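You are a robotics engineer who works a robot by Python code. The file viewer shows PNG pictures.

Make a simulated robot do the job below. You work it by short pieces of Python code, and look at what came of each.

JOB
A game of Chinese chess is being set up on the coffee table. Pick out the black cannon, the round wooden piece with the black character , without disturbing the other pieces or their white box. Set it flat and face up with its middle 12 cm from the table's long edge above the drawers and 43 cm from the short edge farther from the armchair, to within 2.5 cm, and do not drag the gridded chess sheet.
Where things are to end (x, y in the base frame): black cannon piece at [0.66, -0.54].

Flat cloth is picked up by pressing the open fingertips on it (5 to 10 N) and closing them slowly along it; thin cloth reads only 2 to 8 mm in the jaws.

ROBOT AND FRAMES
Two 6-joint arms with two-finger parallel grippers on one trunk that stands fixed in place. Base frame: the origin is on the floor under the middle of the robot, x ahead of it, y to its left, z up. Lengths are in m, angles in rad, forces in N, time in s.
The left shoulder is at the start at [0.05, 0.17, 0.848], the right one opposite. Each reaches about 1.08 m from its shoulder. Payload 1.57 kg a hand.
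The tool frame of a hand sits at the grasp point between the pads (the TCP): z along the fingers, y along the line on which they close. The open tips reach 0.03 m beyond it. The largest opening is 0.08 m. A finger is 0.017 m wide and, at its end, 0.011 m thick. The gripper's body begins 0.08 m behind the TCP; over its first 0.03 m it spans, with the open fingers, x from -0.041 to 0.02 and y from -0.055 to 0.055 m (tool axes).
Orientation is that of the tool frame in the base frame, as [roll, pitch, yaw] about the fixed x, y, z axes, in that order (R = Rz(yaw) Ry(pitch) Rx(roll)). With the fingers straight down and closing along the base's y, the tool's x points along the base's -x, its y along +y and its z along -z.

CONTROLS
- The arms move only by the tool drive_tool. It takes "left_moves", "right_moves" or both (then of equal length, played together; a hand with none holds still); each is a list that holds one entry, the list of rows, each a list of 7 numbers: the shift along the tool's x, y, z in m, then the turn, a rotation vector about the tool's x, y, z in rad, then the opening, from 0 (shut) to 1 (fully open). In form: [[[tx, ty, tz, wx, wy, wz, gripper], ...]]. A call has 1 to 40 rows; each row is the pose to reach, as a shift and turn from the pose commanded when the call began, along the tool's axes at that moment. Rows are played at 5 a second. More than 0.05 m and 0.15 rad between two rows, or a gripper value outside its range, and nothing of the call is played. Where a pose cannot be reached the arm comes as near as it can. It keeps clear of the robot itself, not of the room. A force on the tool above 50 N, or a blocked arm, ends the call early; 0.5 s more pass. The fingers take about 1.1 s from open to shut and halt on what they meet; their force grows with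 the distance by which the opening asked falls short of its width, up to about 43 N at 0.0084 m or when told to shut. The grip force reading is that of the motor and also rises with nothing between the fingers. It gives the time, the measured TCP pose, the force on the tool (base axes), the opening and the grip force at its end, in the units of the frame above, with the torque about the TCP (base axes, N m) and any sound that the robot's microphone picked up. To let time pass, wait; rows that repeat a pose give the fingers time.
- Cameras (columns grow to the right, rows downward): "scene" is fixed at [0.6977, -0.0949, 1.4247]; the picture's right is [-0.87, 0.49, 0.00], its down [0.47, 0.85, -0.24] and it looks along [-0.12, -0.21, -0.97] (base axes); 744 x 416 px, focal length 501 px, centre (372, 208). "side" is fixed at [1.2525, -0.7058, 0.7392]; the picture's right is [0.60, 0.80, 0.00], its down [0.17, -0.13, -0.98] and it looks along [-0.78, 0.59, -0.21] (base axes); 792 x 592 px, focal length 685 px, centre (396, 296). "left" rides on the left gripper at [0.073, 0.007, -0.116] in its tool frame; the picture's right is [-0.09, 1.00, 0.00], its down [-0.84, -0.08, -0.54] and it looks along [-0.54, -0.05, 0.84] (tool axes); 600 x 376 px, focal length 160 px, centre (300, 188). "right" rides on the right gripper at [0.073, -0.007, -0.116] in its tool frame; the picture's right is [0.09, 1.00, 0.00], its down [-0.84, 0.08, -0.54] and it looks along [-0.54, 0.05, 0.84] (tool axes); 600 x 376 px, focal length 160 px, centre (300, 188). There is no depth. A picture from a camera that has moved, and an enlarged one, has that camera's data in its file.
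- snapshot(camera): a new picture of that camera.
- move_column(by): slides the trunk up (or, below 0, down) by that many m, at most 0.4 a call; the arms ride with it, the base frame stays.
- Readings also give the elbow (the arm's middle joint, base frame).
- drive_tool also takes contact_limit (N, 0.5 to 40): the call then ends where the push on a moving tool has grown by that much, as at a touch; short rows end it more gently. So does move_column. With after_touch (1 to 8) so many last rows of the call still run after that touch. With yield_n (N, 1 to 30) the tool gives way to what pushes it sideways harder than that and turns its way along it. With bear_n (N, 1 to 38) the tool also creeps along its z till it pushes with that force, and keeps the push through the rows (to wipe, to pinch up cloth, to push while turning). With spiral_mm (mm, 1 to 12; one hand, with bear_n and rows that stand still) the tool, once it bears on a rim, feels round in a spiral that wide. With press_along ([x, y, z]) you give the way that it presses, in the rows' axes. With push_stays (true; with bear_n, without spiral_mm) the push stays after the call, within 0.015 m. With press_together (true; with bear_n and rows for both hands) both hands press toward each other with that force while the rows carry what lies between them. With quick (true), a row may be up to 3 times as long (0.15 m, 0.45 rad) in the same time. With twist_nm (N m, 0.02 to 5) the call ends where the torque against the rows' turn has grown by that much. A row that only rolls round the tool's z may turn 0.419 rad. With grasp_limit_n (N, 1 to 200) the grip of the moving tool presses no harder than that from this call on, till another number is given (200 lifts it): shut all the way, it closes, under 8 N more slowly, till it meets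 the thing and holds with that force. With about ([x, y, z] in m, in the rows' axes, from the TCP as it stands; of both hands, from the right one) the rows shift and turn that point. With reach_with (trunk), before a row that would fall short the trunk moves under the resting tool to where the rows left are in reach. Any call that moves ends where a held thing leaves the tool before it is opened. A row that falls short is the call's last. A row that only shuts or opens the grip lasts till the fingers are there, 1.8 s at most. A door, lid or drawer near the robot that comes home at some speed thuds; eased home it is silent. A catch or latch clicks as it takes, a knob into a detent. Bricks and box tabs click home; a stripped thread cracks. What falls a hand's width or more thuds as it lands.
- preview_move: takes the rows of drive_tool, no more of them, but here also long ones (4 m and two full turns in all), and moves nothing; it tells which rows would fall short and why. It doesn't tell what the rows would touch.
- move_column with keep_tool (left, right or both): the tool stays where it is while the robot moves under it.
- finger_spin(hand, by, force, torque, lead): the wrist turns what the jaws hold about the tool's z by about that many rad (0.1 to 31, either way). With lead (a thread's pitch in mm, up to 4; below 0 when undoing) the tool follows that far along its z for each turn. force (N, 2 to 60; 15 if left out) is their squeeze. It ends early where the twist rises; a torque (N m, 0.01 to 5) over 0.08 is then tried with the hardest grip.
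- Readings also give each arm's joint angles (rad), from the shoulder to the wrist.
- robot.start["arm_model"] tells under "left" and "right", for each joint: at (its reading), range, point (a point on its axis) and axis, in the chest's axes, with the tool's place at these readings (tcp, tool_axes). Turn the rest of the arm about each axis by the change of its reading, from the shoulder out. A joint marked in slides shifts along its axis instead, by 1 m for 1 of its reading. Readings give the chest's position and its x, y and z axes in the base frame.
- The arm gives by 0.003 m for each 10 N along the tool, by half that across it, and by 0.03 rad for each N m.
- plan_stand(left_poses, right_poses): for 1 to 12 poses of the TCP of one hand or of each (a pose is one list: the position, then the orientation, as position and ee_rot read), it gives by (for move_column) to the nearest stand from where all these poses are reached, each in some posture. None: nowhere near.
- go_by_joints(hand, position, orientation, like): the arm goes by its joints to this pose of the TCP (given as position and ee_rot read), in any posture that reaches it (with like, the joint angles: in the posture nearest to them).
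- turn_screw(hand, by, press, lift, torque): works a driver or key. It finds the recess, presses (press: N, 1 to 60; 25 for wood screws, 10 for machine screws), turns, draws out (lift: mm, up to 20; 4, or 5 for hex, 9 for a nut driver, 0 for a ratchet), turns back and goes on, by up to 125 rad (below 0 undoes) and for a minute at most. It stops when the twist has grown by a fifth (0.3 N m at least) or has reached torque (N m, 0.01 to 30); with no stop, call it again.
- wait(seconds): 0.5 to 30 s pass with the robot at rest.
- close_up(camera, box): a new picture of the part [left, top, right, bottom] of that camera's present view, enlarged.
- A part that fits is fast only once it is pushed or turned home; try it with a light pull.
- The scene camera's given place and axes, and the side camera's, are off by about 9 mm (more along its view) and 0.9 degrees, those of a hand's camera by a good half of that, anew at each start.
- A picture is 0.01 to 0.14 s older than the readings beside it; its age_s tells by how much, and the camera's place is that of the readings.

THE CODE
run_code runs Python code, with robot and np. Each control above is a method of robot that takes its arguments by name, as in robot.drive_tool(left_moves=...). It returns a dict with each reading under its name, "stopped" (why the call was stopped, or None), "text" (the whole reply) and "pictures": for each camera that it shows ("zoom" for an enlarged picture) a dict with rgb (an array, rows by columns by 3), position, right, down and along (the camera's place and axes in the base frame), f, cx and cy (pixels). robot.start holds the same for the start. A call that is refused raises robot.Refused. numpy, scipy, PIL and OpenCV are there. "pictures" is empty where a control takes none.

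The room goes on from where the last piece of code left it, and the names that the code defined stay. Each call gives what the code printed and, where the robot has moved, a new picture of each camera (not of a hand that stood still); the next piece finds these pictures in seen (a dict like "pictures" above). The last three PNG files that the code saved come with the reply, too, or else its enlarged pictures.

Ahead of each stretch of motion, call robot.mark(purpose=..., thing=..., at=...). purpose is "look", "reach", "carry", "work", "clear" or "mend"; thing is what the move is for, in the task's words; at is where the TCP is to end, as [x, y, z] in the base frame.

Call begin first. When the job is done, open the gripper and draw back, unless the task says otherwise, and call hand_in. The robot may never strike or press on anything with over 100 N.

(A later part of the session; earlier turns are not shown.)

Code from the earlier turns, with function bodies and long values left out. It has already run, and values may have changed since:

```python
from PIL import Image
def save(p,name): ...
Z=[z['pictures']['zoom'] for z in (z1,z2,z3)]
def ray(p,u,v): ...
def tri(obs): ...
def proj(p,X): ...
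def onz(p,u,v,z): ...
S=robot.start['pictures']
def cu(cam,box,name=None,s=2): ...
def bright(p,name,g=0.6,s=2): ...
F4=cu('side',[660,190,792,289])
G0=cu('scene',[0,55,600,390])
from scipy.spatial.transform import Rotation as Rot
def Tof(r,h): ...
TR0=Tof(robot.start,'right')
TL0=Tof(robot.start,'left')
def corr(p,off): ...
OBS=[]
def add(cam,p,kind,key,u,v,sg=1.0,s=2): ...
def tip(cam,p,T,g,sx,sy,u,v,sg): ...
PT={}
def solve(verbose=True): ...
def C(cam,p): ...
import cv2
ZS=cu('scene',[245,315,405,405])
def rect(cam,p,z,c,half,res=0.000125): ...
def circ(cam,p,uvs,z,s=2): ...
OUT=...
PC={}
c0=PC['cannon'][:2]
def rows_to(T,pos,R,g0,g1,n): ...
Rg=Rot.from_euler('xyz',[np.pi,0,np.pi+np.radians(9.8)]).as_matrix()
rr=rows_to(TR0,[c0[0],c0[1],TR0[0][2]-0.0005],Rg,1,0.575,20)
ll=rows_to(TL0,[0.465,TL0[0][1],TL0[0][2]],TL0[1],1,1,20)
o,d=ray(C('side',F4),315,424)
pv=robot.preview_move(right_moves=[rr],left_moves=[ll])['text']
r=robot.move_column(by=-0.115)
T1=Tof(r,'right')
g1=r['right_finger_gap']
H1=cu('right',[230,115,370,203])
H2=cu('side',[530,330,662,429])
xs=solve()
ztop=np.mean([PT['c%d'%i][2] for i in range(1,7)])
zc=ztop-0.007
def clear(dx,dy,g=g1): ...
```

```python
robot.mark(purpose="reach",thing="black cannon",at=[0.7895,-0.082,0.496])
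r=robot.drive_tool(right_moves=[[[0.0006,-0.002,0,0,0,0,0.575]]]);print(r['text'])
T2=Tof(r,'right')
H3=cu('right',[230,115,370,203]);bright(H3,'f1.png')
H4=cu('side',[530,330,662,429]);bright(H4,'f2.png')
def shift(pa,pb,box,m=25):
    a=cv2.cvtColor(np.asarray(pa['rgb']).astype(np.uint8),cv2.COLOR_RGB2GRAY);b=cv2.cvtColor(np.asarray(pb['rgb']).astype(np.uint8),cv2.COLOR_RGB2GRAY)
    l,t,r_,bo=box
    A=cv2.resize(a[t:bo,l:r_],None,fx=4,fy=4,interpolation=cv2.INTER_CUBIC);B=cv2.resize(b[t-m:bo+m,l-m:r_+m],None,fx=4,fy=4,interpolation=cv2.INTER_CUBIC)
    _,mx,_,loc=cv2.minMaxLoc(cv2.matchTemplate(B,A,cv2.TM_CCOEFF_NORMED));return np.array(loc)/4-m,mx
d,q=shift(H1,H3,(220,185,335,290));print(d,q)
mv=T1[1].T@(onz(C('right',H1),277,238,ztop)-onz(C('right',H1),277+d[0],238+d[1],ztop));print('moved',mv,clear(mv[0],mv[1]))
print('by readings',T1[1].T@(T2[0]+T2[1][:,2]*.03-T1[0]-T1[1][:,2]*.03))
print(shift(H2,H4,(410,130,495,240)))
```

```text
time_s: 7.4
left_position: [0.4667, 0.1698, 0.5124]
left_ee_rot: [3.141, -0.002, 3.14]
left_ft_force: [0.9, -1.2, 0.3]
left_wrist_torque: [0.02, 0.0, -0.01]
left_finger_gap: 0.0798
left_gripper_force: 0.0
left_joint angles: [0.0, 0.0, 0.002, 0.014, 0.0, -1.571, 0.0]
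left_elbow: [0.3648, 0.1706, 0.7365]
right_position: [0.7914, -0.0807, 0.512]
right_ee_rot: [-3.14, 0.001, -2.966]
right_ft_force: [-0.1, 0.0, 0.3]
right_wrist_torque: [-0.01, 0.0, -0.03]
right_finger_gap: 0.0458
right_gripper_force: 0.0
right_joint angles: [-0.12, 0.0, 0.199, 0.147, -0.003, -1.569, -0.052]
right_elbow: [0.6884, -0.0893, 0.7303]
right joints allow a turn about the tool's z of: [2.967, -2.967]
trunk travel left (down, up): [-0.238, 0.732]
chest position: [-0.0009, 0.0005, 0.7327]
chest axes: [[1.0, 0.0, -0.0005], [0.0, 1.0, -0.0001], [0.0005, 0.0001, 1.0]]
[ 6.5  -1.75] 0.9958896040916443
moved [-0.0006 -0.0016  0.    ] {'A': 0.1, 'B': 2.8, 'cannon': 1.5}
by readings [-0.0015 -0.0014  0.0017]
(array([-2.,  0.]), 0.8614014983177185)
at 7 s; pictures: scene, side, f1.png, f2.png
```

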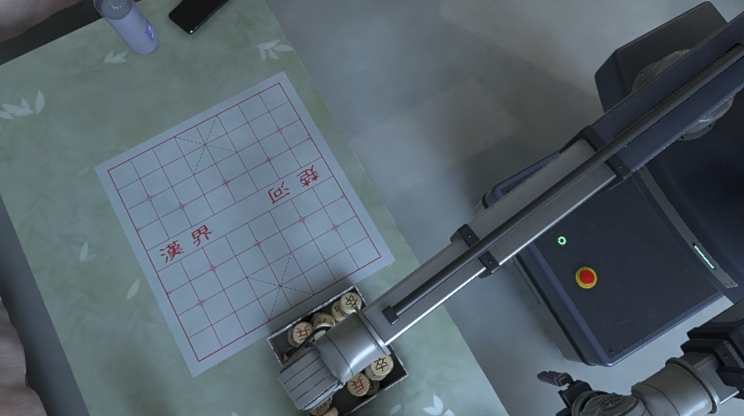

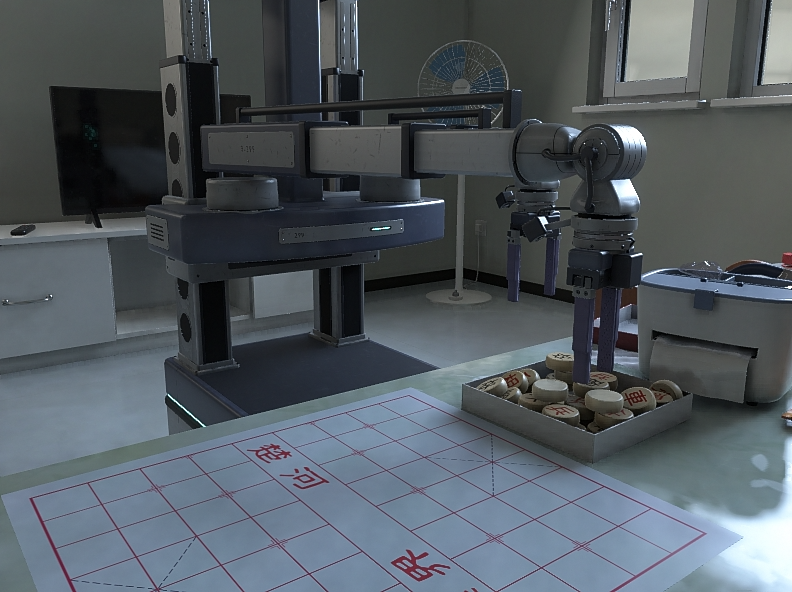

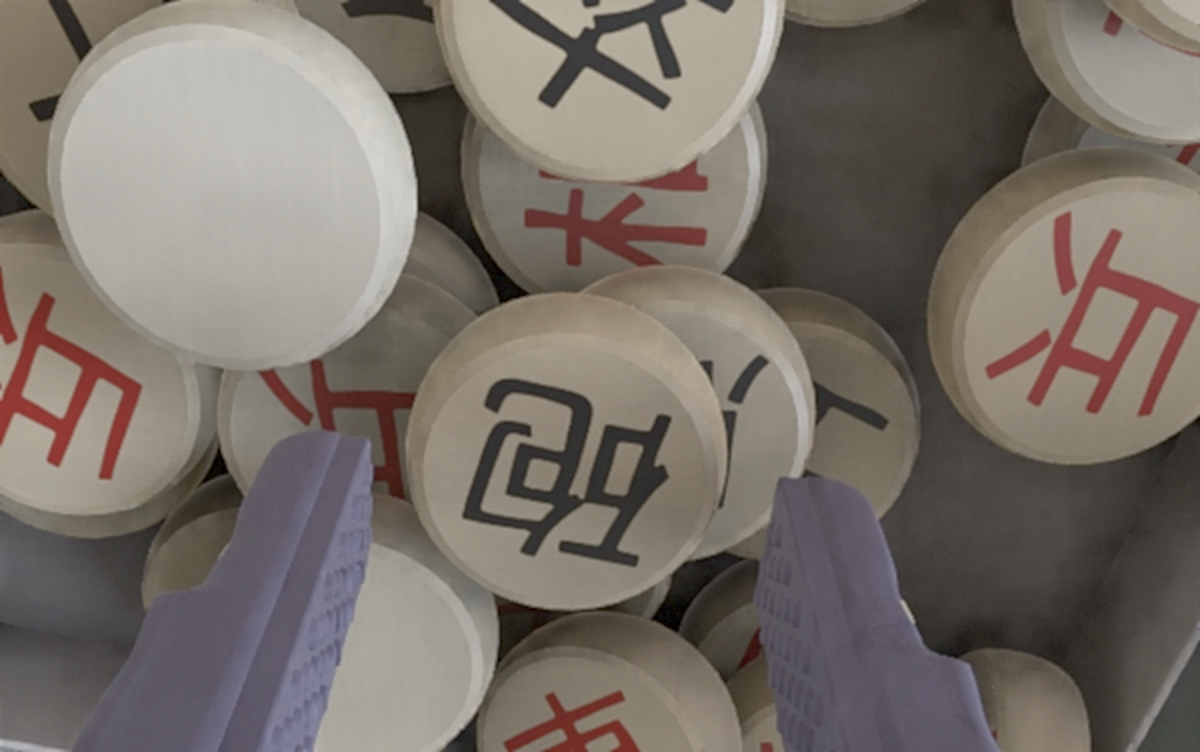

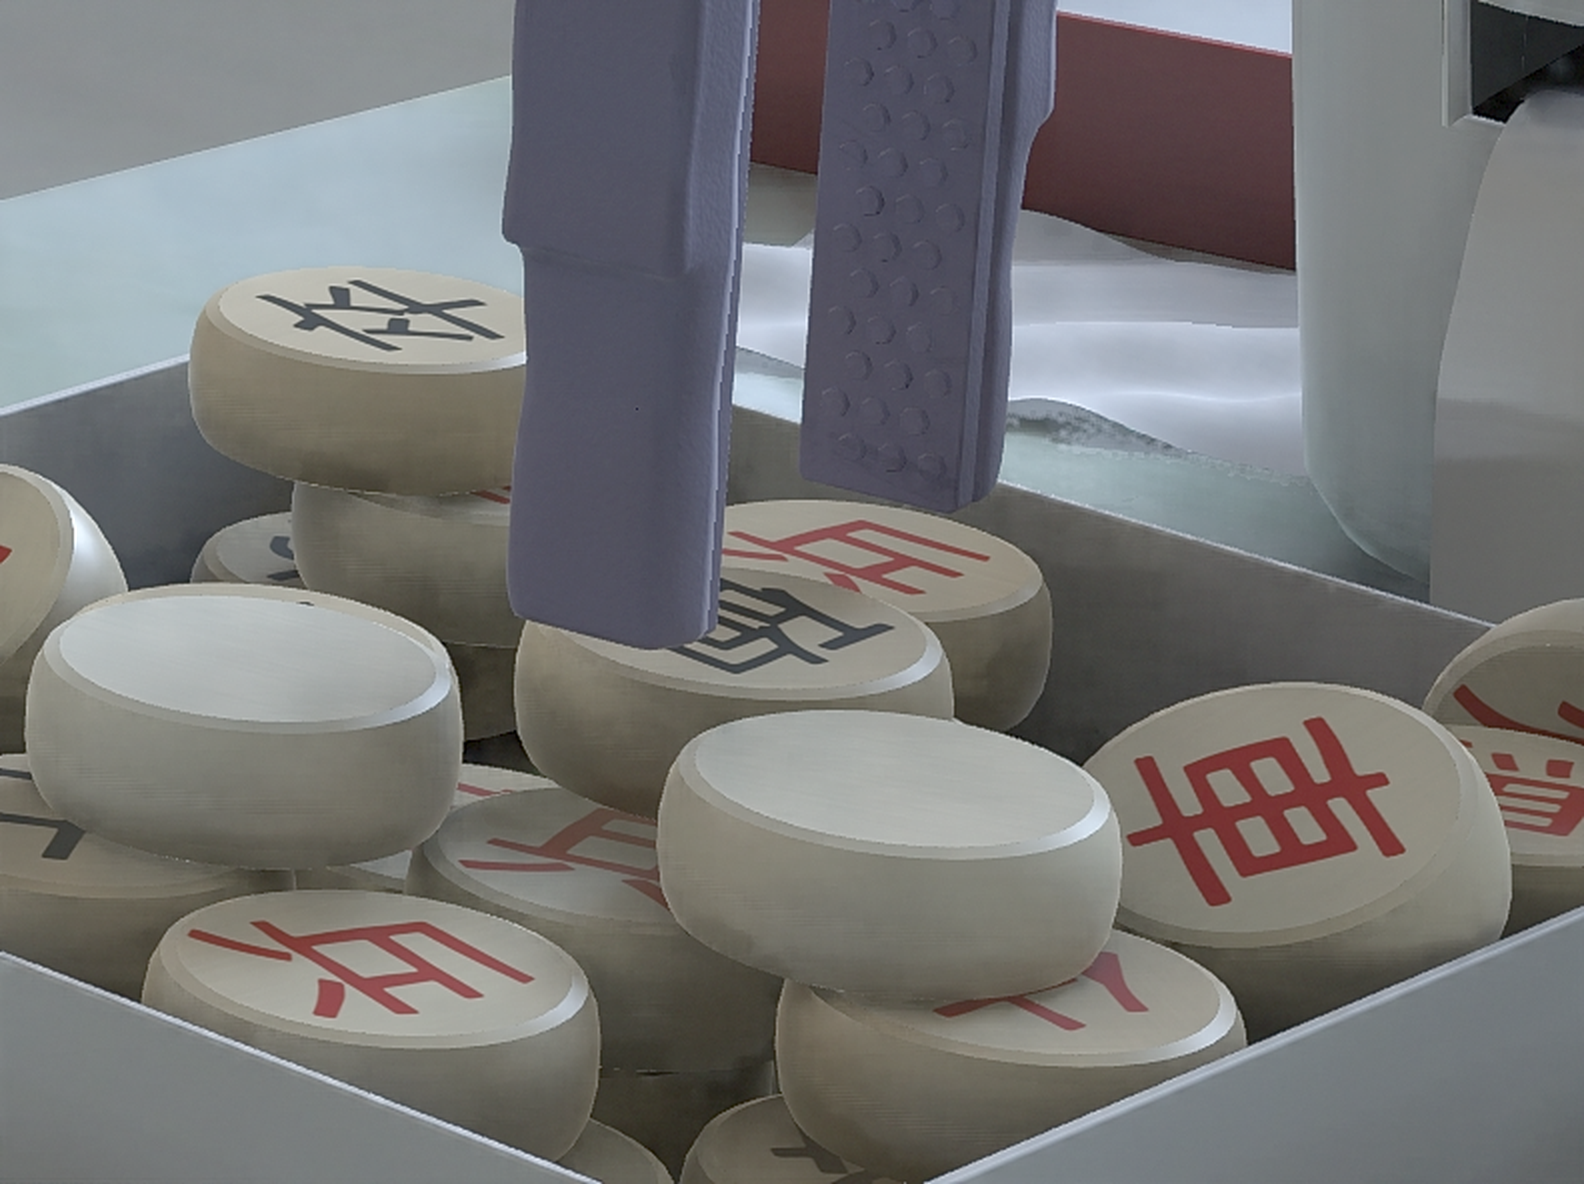

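```python
r=robot.drive_tool(right_moves=[[[0.0016,-0.0003,0,0,0,0,0.575]]]);print(r['right_position'],r['right_ee_rot'],r['right_finger_gap'])
H3=cu('right',[230,115,370,203]);bright(H3,'f1.png')
H4=cu('side',[530,330,662,429]);bright(H4,'f2.png')
d,q=shift(H1,H3,(220,185,335,290));print(d,q)
mv=T1[1].T@(onz(C('right',H1),277,238,ztop)-onz(C('right',H1),277+d[0],238+d[1],ztop));print('moved',mv,clear(mv[0],mv[1]))
print(shift(H2,H4,(410,130,495,240)))
```

```text
[0.7887, -0.0806, 0.5118] [-3.14, 0.001, -2.966] 0.0458
[6.25 1.25] 0.9936707615852356
moved [ 0.0002 -0.0016  0.    ] {'A': 0.9, 'B': 2.1, 'cannon': 1.6}
(array([-6.5 , -1.25]), 0.8554084300994873)
at 8 s; pictures: scene, side, f1.png, f2.png
```

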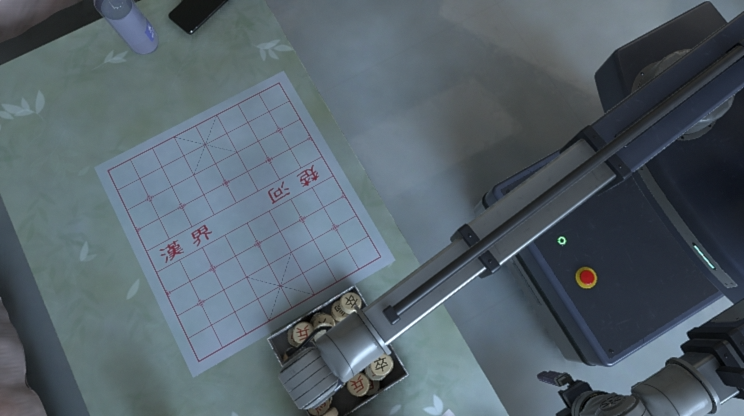

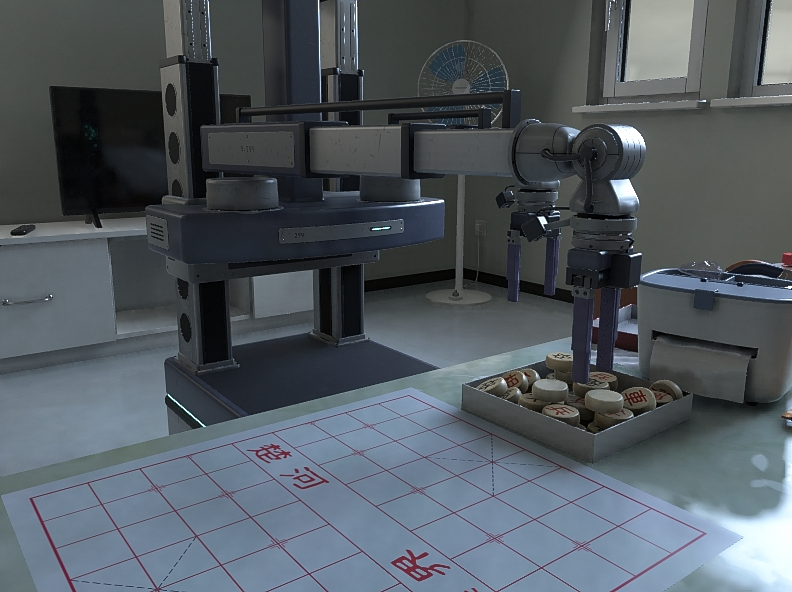

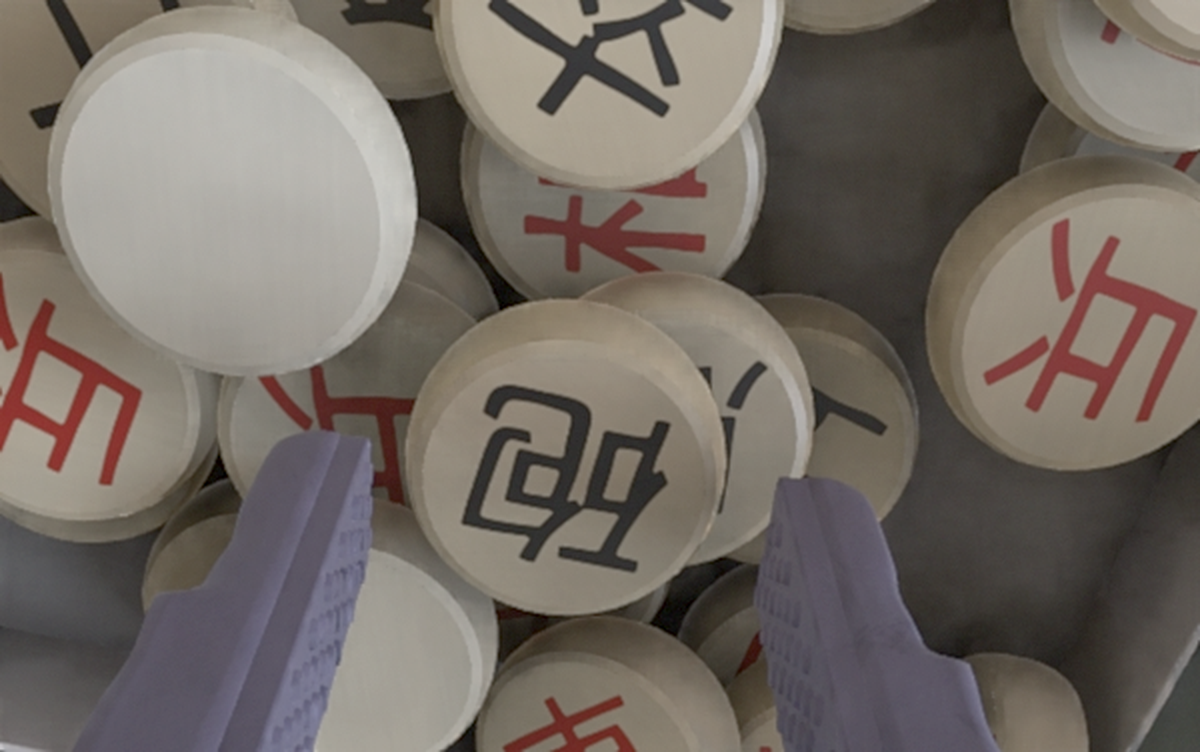

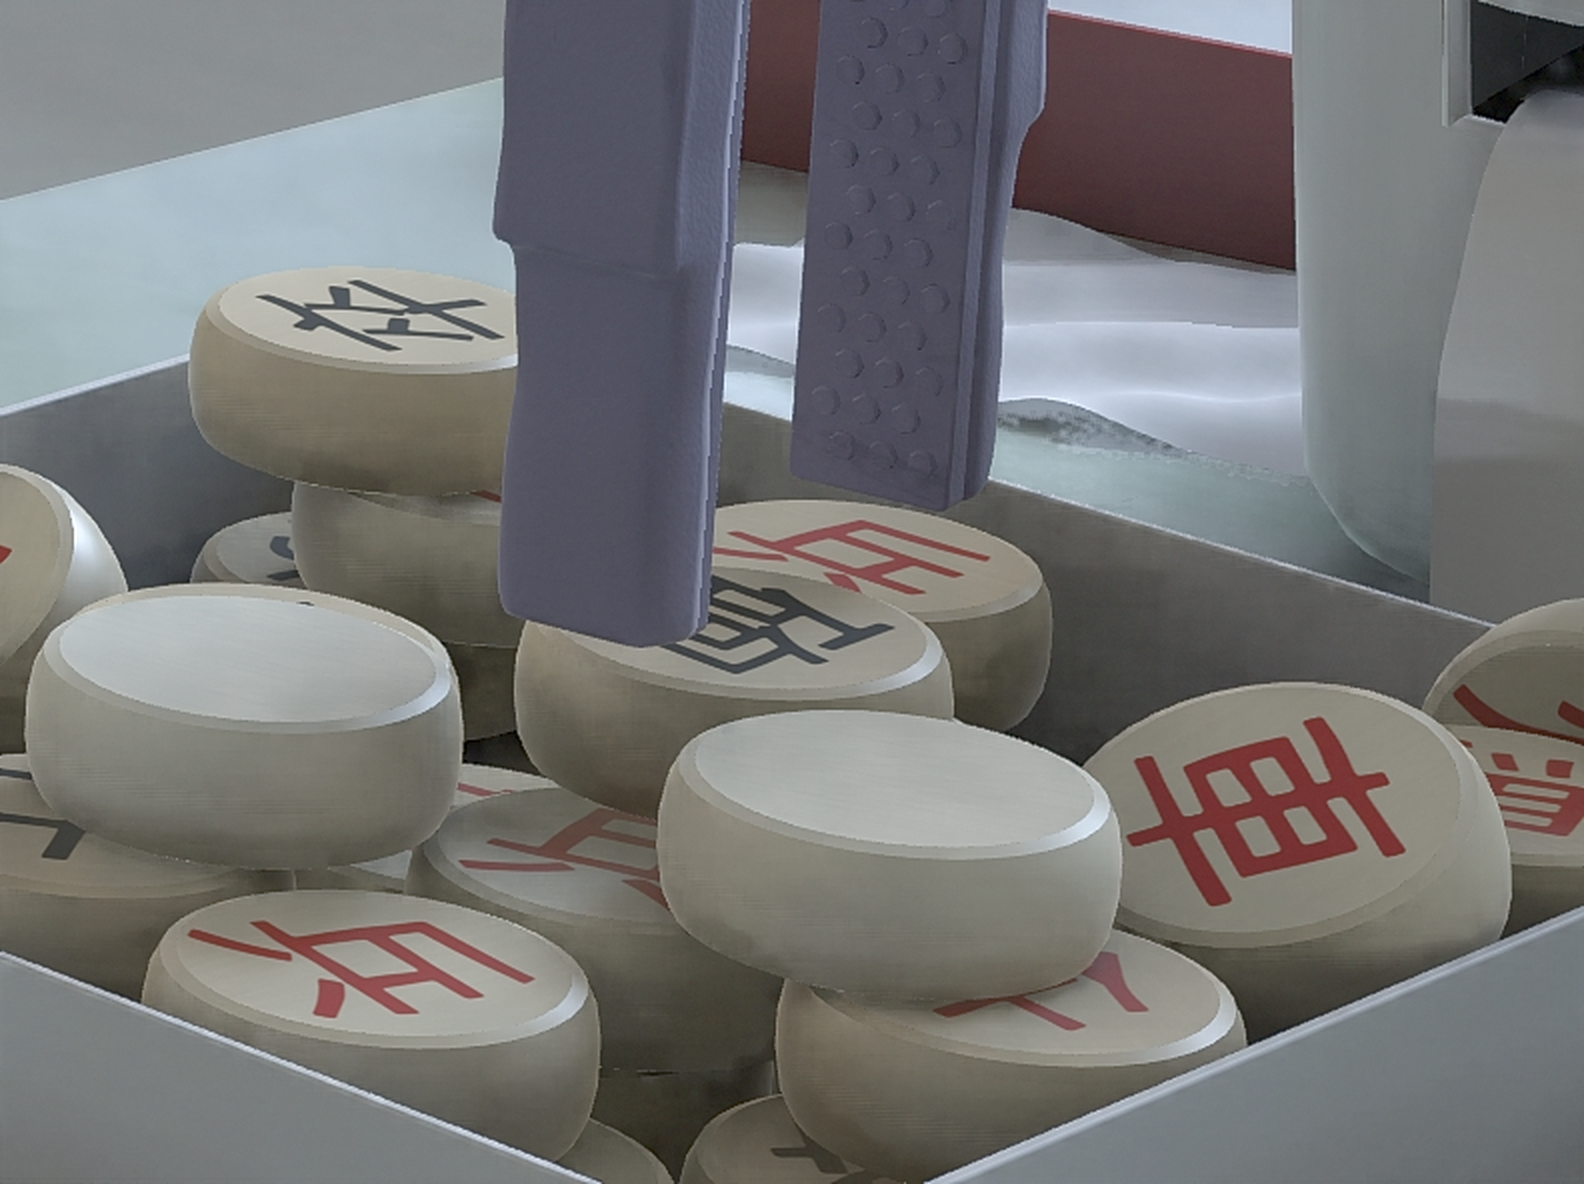

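```python
robot.mark(purpose="reach",thing="black cannon",at=[0.7895,-0.081,0.495])
r=robot.move_column(by=-0.018,contact_limit=3);print(r['text'])
H5=cu('right',[230,115,370,203]);bright(H5,'f1.png')
H6=cu('side',[530,330,662,429]);bright(H6,'f2.png')
```

```text
time_s: 9.5
left_position: [0.4667, 0.1704, 0.4946]
left_ee_rot: [3.141, -0.002, 3.14]
left_ft_force: [-0.2, -0.2, -0.3]
left_wrist_torque: [0.01, 0.0, -0.02]
left_finger_gap: 0.0798
left_gripper_force: 0.0
left_joint angles: [0.0, 0.0, 0.002, 0.014, 0.0, -1.571, -0.002]
left_elbow: [0.3648, 0.1692, 0.7178]
right_position: [0.7907, -0.0806, 0.4949]
right_ee_rot: [-3.14, 0.001, -2.966]
right_ft_force: [0.5, 0.2, -0.7]
right_wrist_torque: [0.02, -0.03, 0.0]
right_finger_gap: 0.0458
right_gripper_force: 0.1
right_joint angles: [-0.122, 0.0, 0.199, 0.147, -0.003, -1.569, -0.052]
right_elbow: [0.6901, -0.0948, 0.7154]
trunk travel left (down, up): [-0.22, 0.75]
chest position: [-0.0005, -0.0007, 0.7147]
chest axes: [[1.0, 0.0, -0.0005], [0.0, 1.0, -0.0001], [0.0005, 0.0001, 1.0]]
at 10 s; pictures: scene, right, left, side, f1.png, f2.png
```

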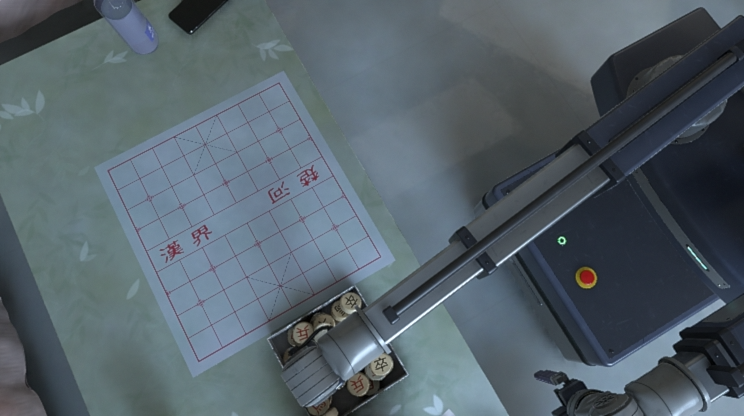

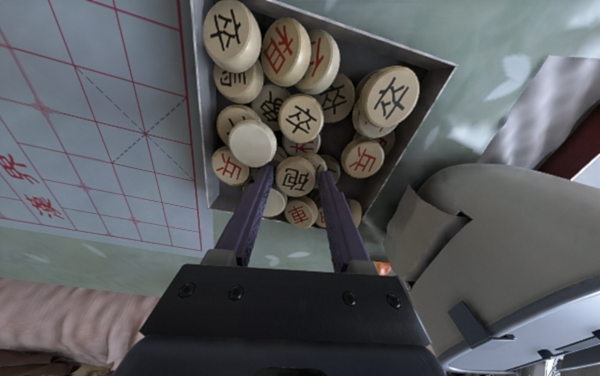

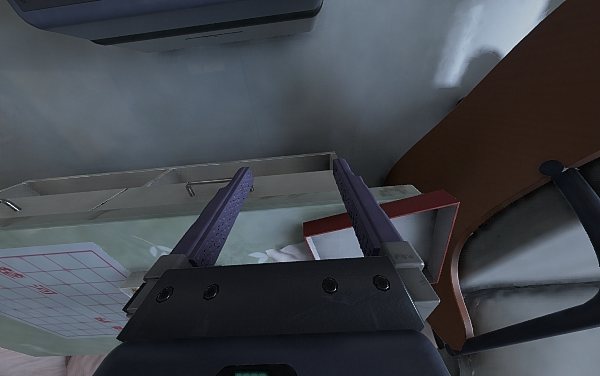

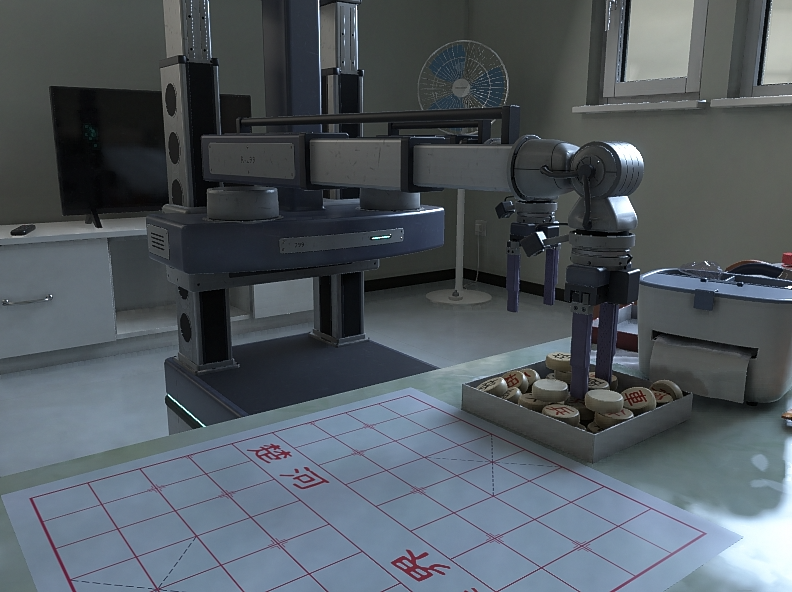

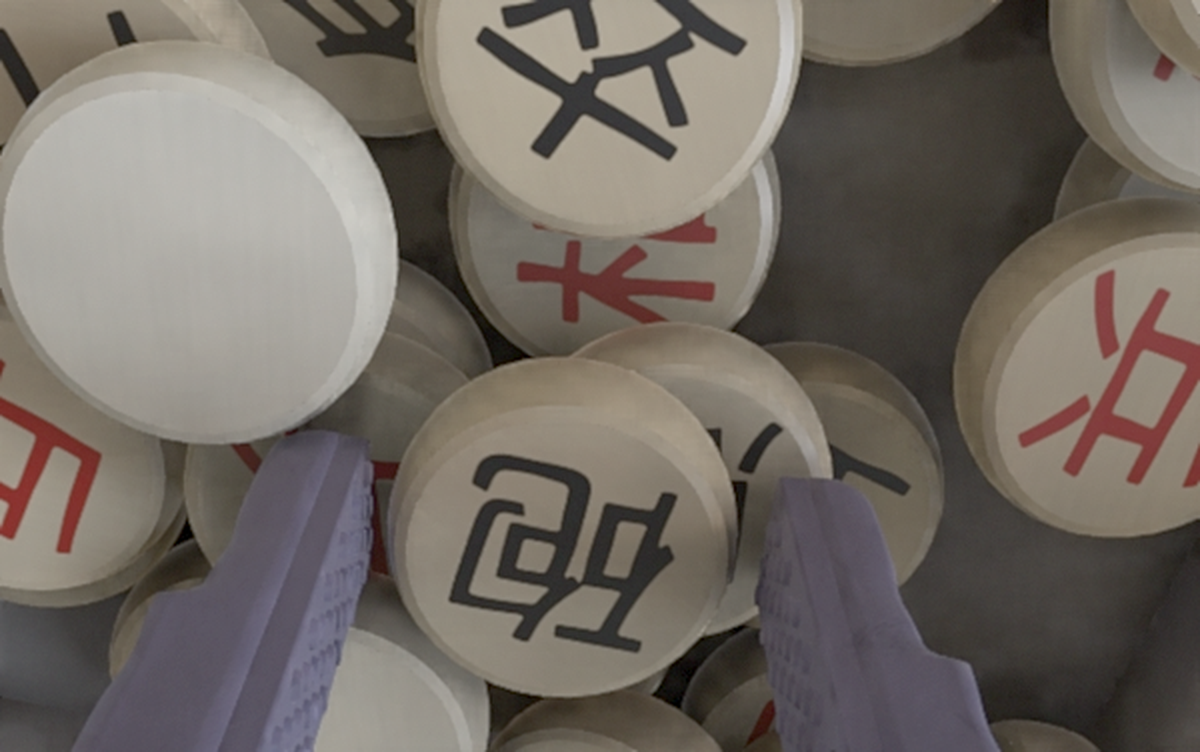

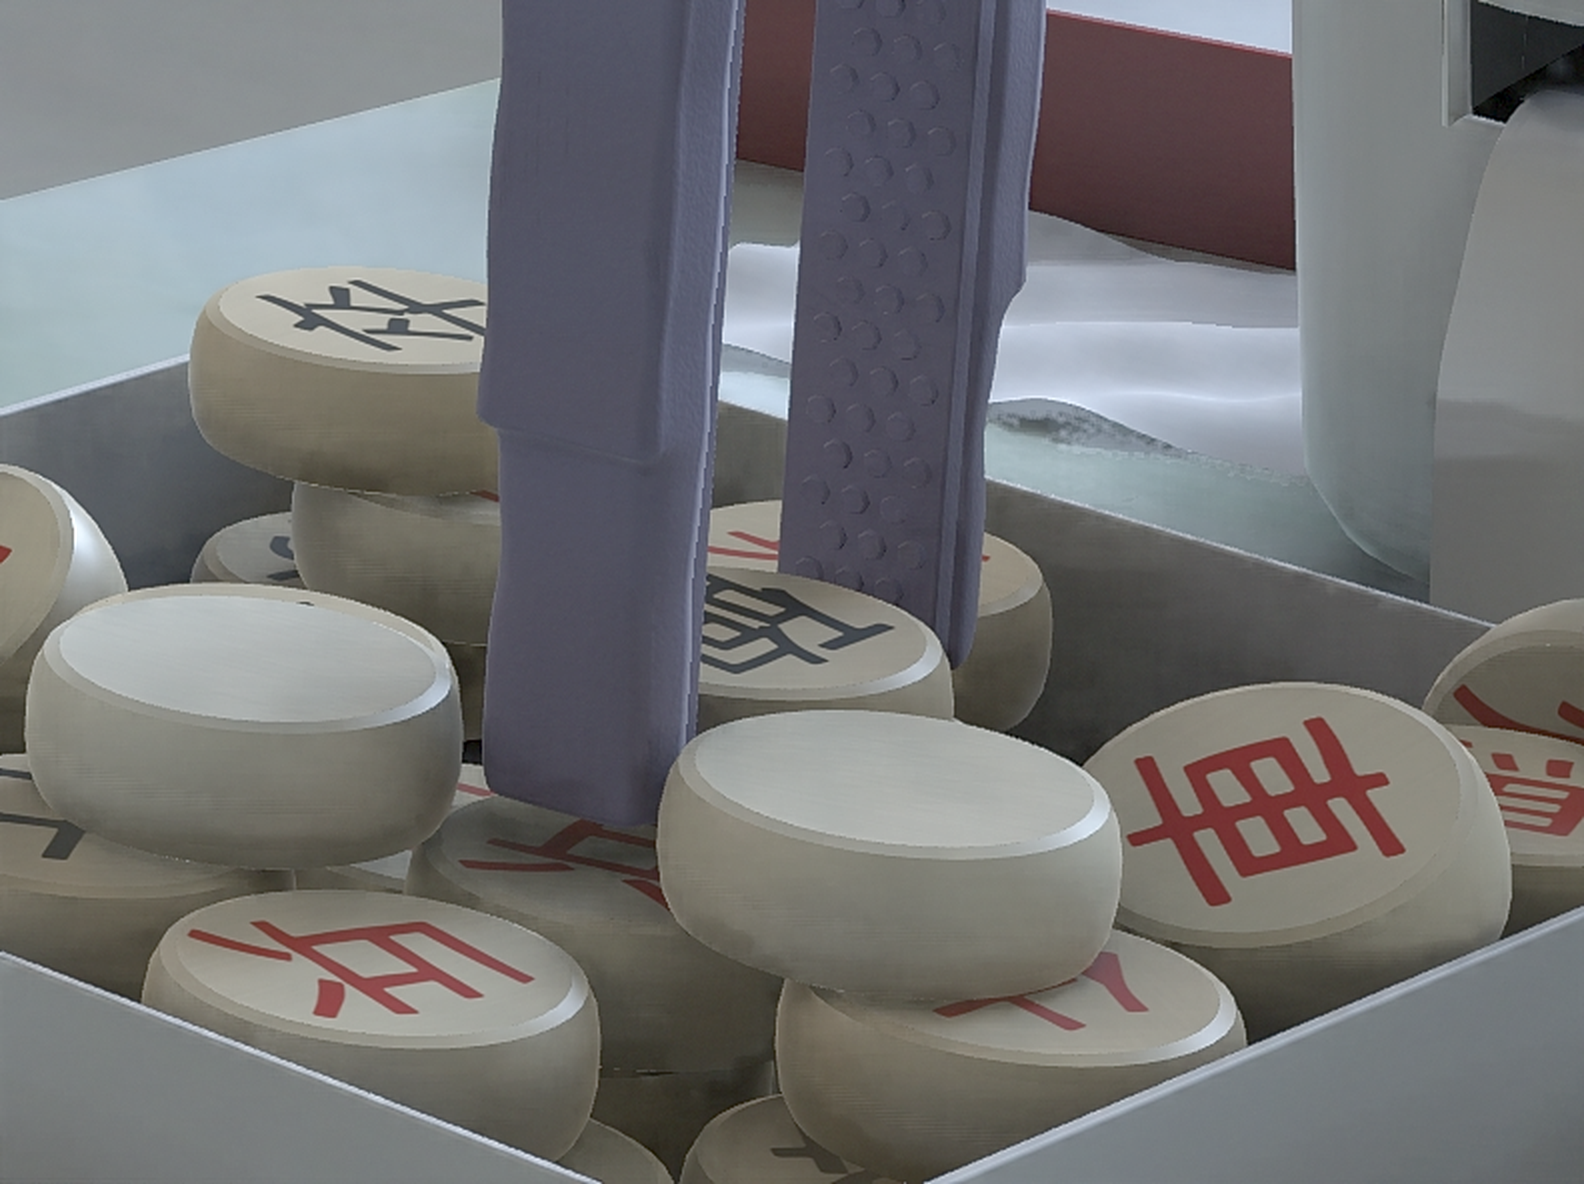

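```python
r=robot.drive_tool(right_moves=[[[0,0,0,0,0,0,0]]],grasp_limit_n=7.5);print(r['text'])
H7=cu('right',[230,115,370,203]);bright(H7,'f1.png',s=1)
H8=cu('side',[530,330,662,429]);bright(H8,'f2.png',s=1)
```

```text
time_s: 11.2
left_position: [0.4667, 0.1704, 0.4947]
left_ee_rot: [3.141, -0.002, 3.14]
left_ft_force: [0.1, -0.9, 0.4]
left_mean force: [0.05, -0.2, 0.05]
left_wrist_torque: [0.0, -0.01, -0.03]
left_finger_gap: 0.0798
left_gripper_force: 0.1
left_joint angles: [0.0, 0.0, 0.002, 0.014, 0.0, -1.571, -0.002]
left_elbow: [0.3648, 0.1692, 0.7178]
right_position: [0.7898, -0.081, 0.4955]
right_ee_rot: [-3.14, 0.0, -2.966]
right_ft_force: [0.1, -0.2, -0.4]
right_mean force: [0.13, -0.01, 0.09]
right_wrist_torque: [0.0, -0.03, 0.04]
right_finger_gap: 0.0397
right_gripper_force: 8.8
right_joint angles: [-0.122, 0.0, 0.199, 0.147, -0.003, -1.571, -0.052]
right_elbow: [0.6901, -0.0948, 0.7154]
right joints allow a turn about the tool's z of: [2.967, -2.967]
trunk travel left (down, up): [-0.22, 0.75]
chest position: [-0.0005, -0.0007, 0.7148]
chest axes: [[1.0, 0.0, -0.0005], [0.0, 1.0, -0.0001], [0.0005, 0.0001, 1.0]]
at 11 s; pictures: scene, right, side, f1.png, f2.png
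```

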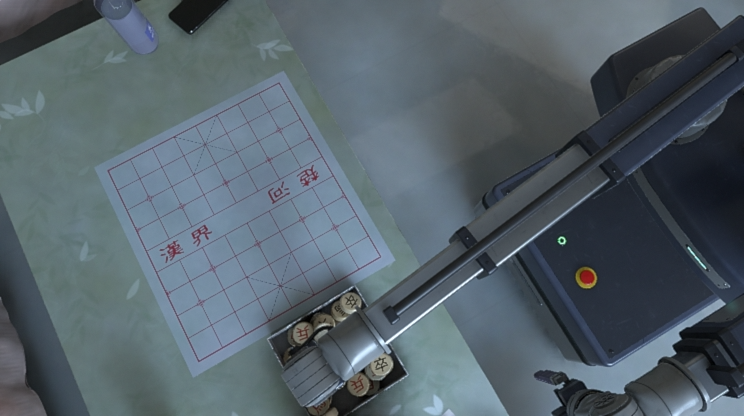

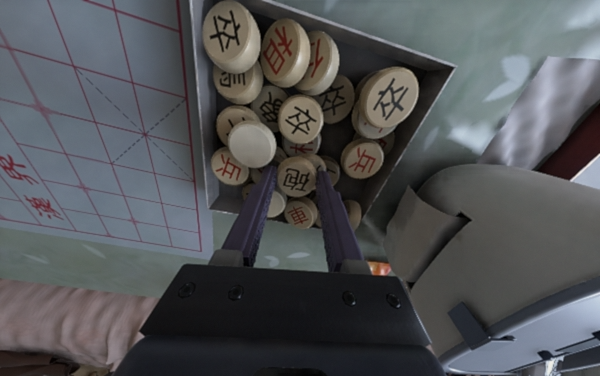

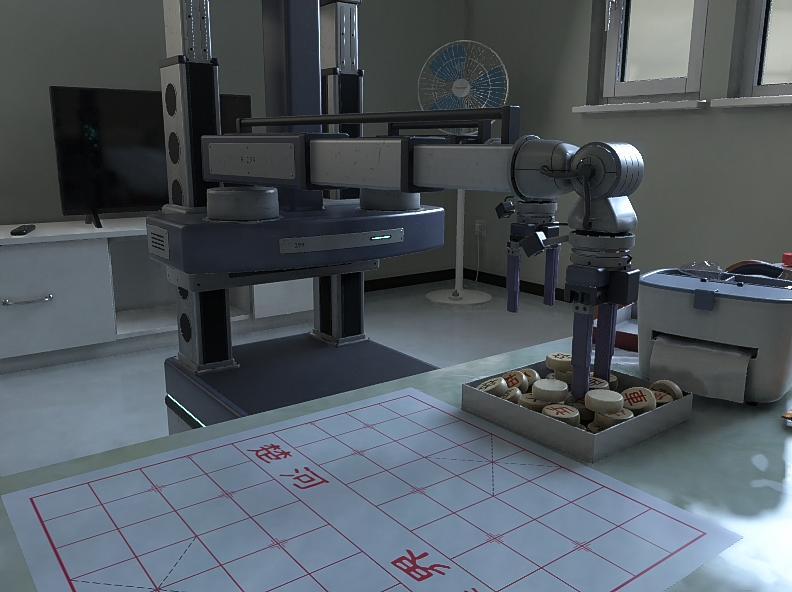

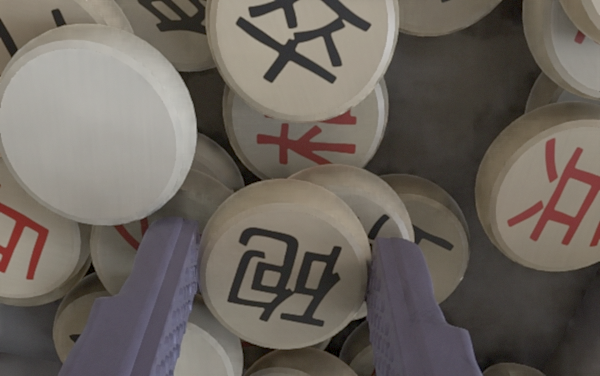

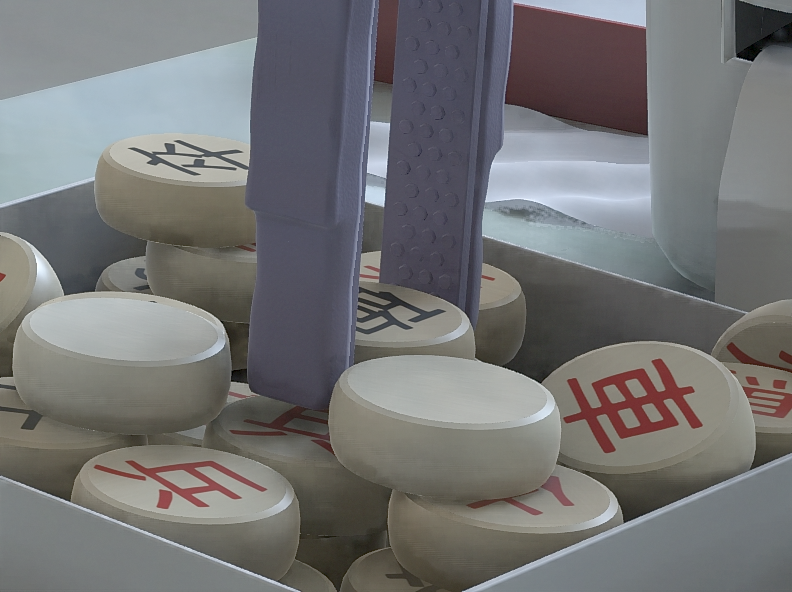

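```python
robot.mark(purpose="carry",thing="black cannon",at=[0.7898,-0.081,0.535])
r=robot.move_column(by=0.04,contact_limit=6);print(r['text'])
H9=cu('right',[230,115,370,203]);bright(H9,'f1.png',s=1)
H10=cu('side',[530,330,662,429]);bright(H10,'f2.png',s=1)
```

```text
time_s: 14.4
left_position: [0.4661, 0.1704, 0.5343]
left_ee_rot: [3.141, -0.002, 3.14]
left_ft_force: [0.4, 0.0, -0.1]
left_wrist_torque: [0.0, 0.02, -0.05]
left_finger_gap: 0.0798
left_gripper_force: 0.1
left_joint angles: [0.0, 0.0, 0.002, 0.014, 0.0, -1.571, 0.0]
left_elbow: [0.3653, 0.1698, 0.7549]
right_position: [0.7885, -0.081, 0.5344]
right_ee_rot: [-3.14, 0.0, -2.966]
right_ft_force: [0.2, -0.2, 0.5]
right_wrist_torque: [-0.03, -0.02, -0.01]
right_finger_gap: 0.0397
right_gripper_force: 9.3
right_joint angles: [-0.122, 0.0, 0.197, 0.147, -0.003, -1.571, -0.052]
right_elbow: [0.6886, -0.0938, 0.7536]
trunk travel left (down, up): [-0.26, 0.71]
chest position: [0.0017, 0.0005, 0.755]
chest axes: [[1.0, 0.0, -0.0005], [0.0, 1.0, -0.0001], [0.0005, 0.0001, 1.0]]
at 14 s; pictures: scene, right, left, side, f1.png, f2.png
```

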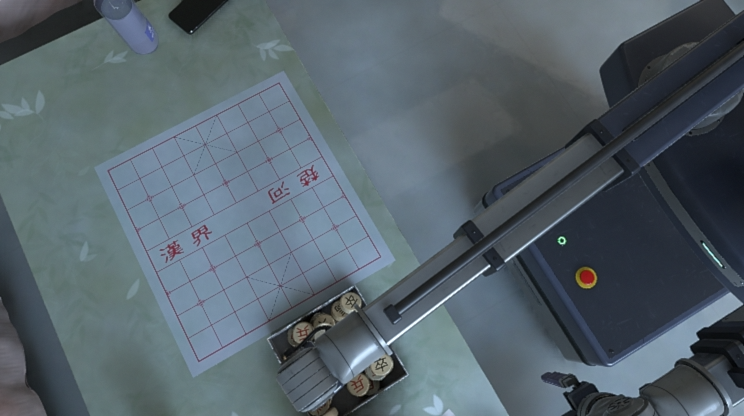

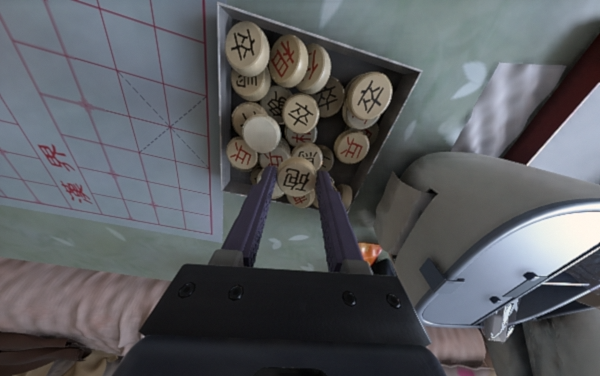

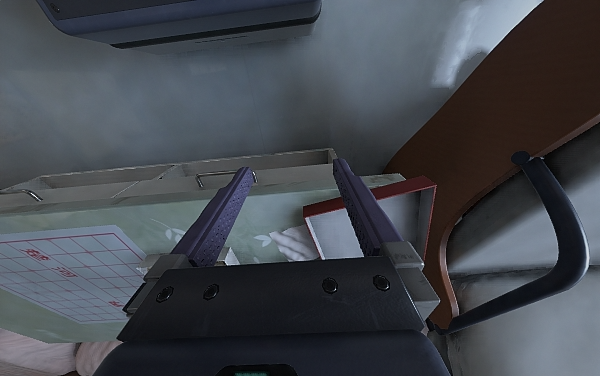

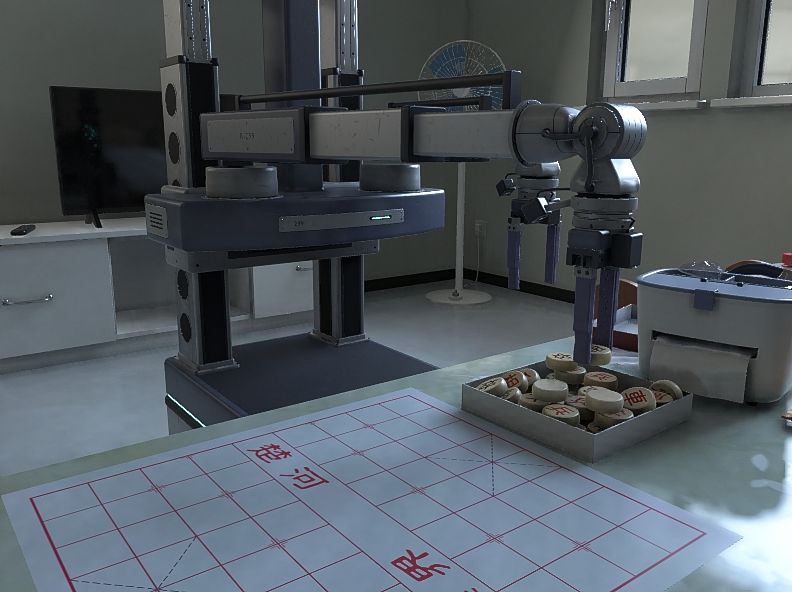

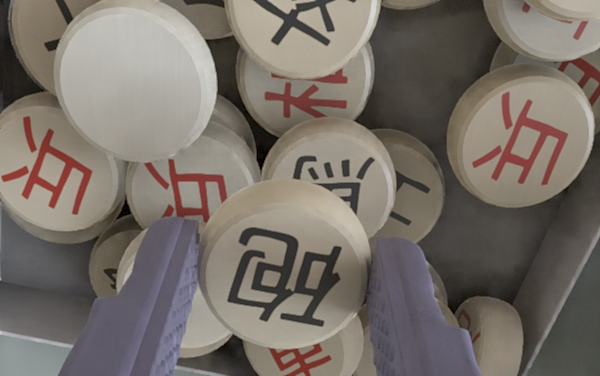

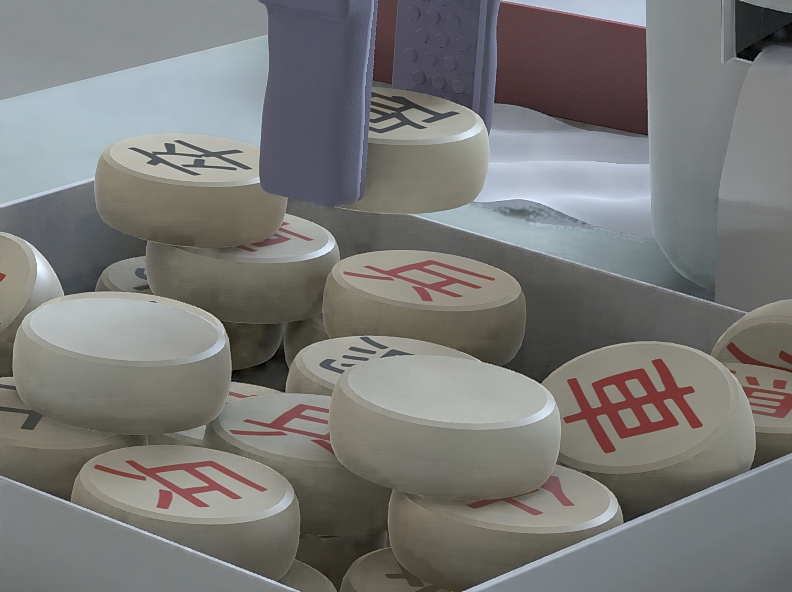

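```python
print('long edge',onz(C('scene',G0),738/2,0,0.431),onz(C('scene',G0),1222/2,830/2,0.431),'short edge',onz(C('scene',S['scene']),0,66,0.431),onz(C('scene',S['scene']),90,23,0.431))
T3=Tof(r,'right')
rr=rows_to(T3,[0.66,-0.54,T3[0][2]-0.0003],T3[1],0,0,18)
pv=robot.preview_move(right_moves=[rr])['text'];print(pv)
if pv.startswith('every'):
    robot.mark(purpose="carry",thing="black cannon",at=[0.66,-0.54,0.464])
    r=robot.drive_tool(right_moves=[rr]);print(r['stopped'],r['right_position'],r['right_ee_rot'],r['right_finger_gap'])
    if not r['stopped'] and r['right_finger_gap']>0.035:
        r=robot.move_column(by=-0.062);print(r['text'])
        H11=cu('right',[230,115,370,203]);bright(H11,'f1.png',s=1)
        H12=cu('side',[90,420,222,519]);bright(H12,'f2.png',s=2)
```

```text
long edge [ 0.5448 -0.6782  0.431 ] [0.5465 0.1116 0.431 ] short edge [ 1.1178 -0.969   0.431 ] [ 0.909  -0.9722  0.431 ]
every row is in reach
stopped in row 10 (right hand): the held thing left the tool; the commanded pose is now the measured one [0.7191, -0.3216, 0.5335] [3.136, 0.003, -2.967] 0.0285
at 17 s; pictures: scene, right, side
```

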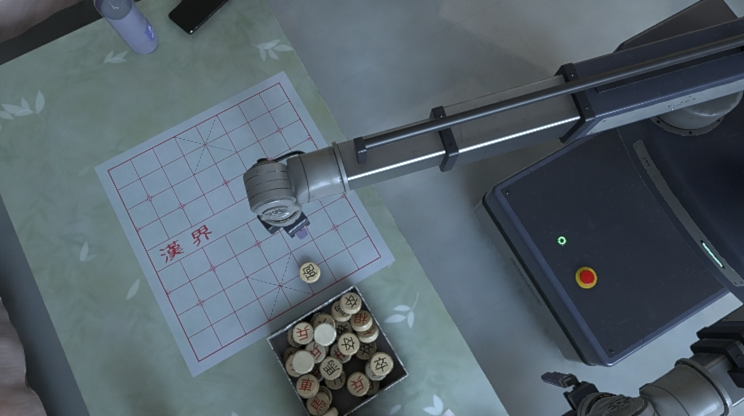

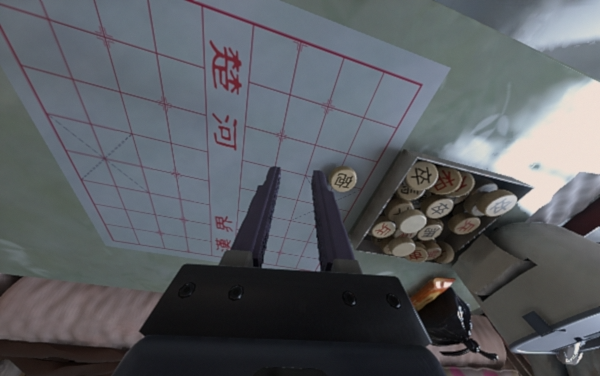

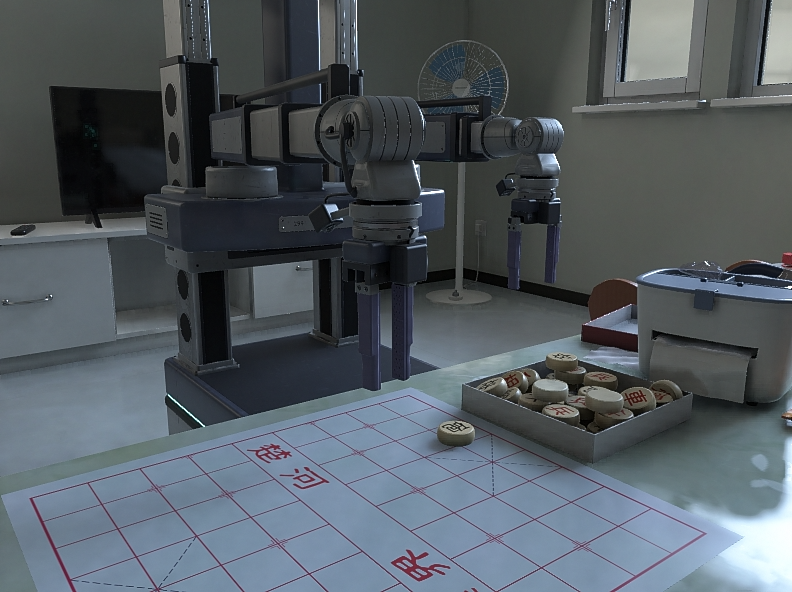

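```python
print(r['text'])
D1=cu('scene',[248,237,372,307]);bright(D1,'f1.png',g=.8)
D2=cu('side',[390,380,522,479]);bright(D2,'f2.png',g=.8,s=1)
ZS2=cu('scene',[245,315,405,405])
Image.fromarray(np.vstack([ZS['rgb'],ZS2['rgb']]).astype(np.uint8)).save('f3.png')
sn=robot.snapshot(camera='right');print(sn['text'])
```

```text
time_s: 16.8
left_position: [0.466, 0.1703, 0.5344]
left_ee_rot: [3.141, -0.002, 3.14]
left_ft_force: [-0.6, -0.4, 0.4]
left_wrist_torque: [0.0, -0.02, 0.0]
left_finger_gap: 0.0798
left_gripper_force: 0.1
left_joint angles: [0.0, 0.0, 0.002, 0.014, 0.0, -1.571, 0.0]
left_elbow: [0.3653, 0.1698, 0.7549]
right_position: [0.7191, -0.3216, 0.5335]
right_ee_rot: [3.136, 0.003, -2.967]
right_ft_force: [-0.2, 0.3, -0.3]
right_wrist_torque: [0.0, -0.01, 0.01]
right_finger_gap: 0.0285
right_gripper_force: 0.0
right_joint angles: [0.225, 0.0, 0.168, 0.119, 0.007, -1.569, -0.4]
right_elbow: [0.6219, -0.3006, 0.756]
right joints allow a turn about the tool's z of: [3.316, -2.618]
trunk travel left (down, up): [-0.26, 0.71]
chest position: [0.0016, 0.0003, 0.755]
chest axes: [[1.0, 0.0001, -0.0004], [-0.0001, 1.0, 0.0002], [0.0004, -0.0002, 1.0]]
stopped in row 10 (right hand): the held thing left the tool; the commanded pose is now the measured one
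taken
at 18 s; pictures: f1.png, f2.png, f3.png
```

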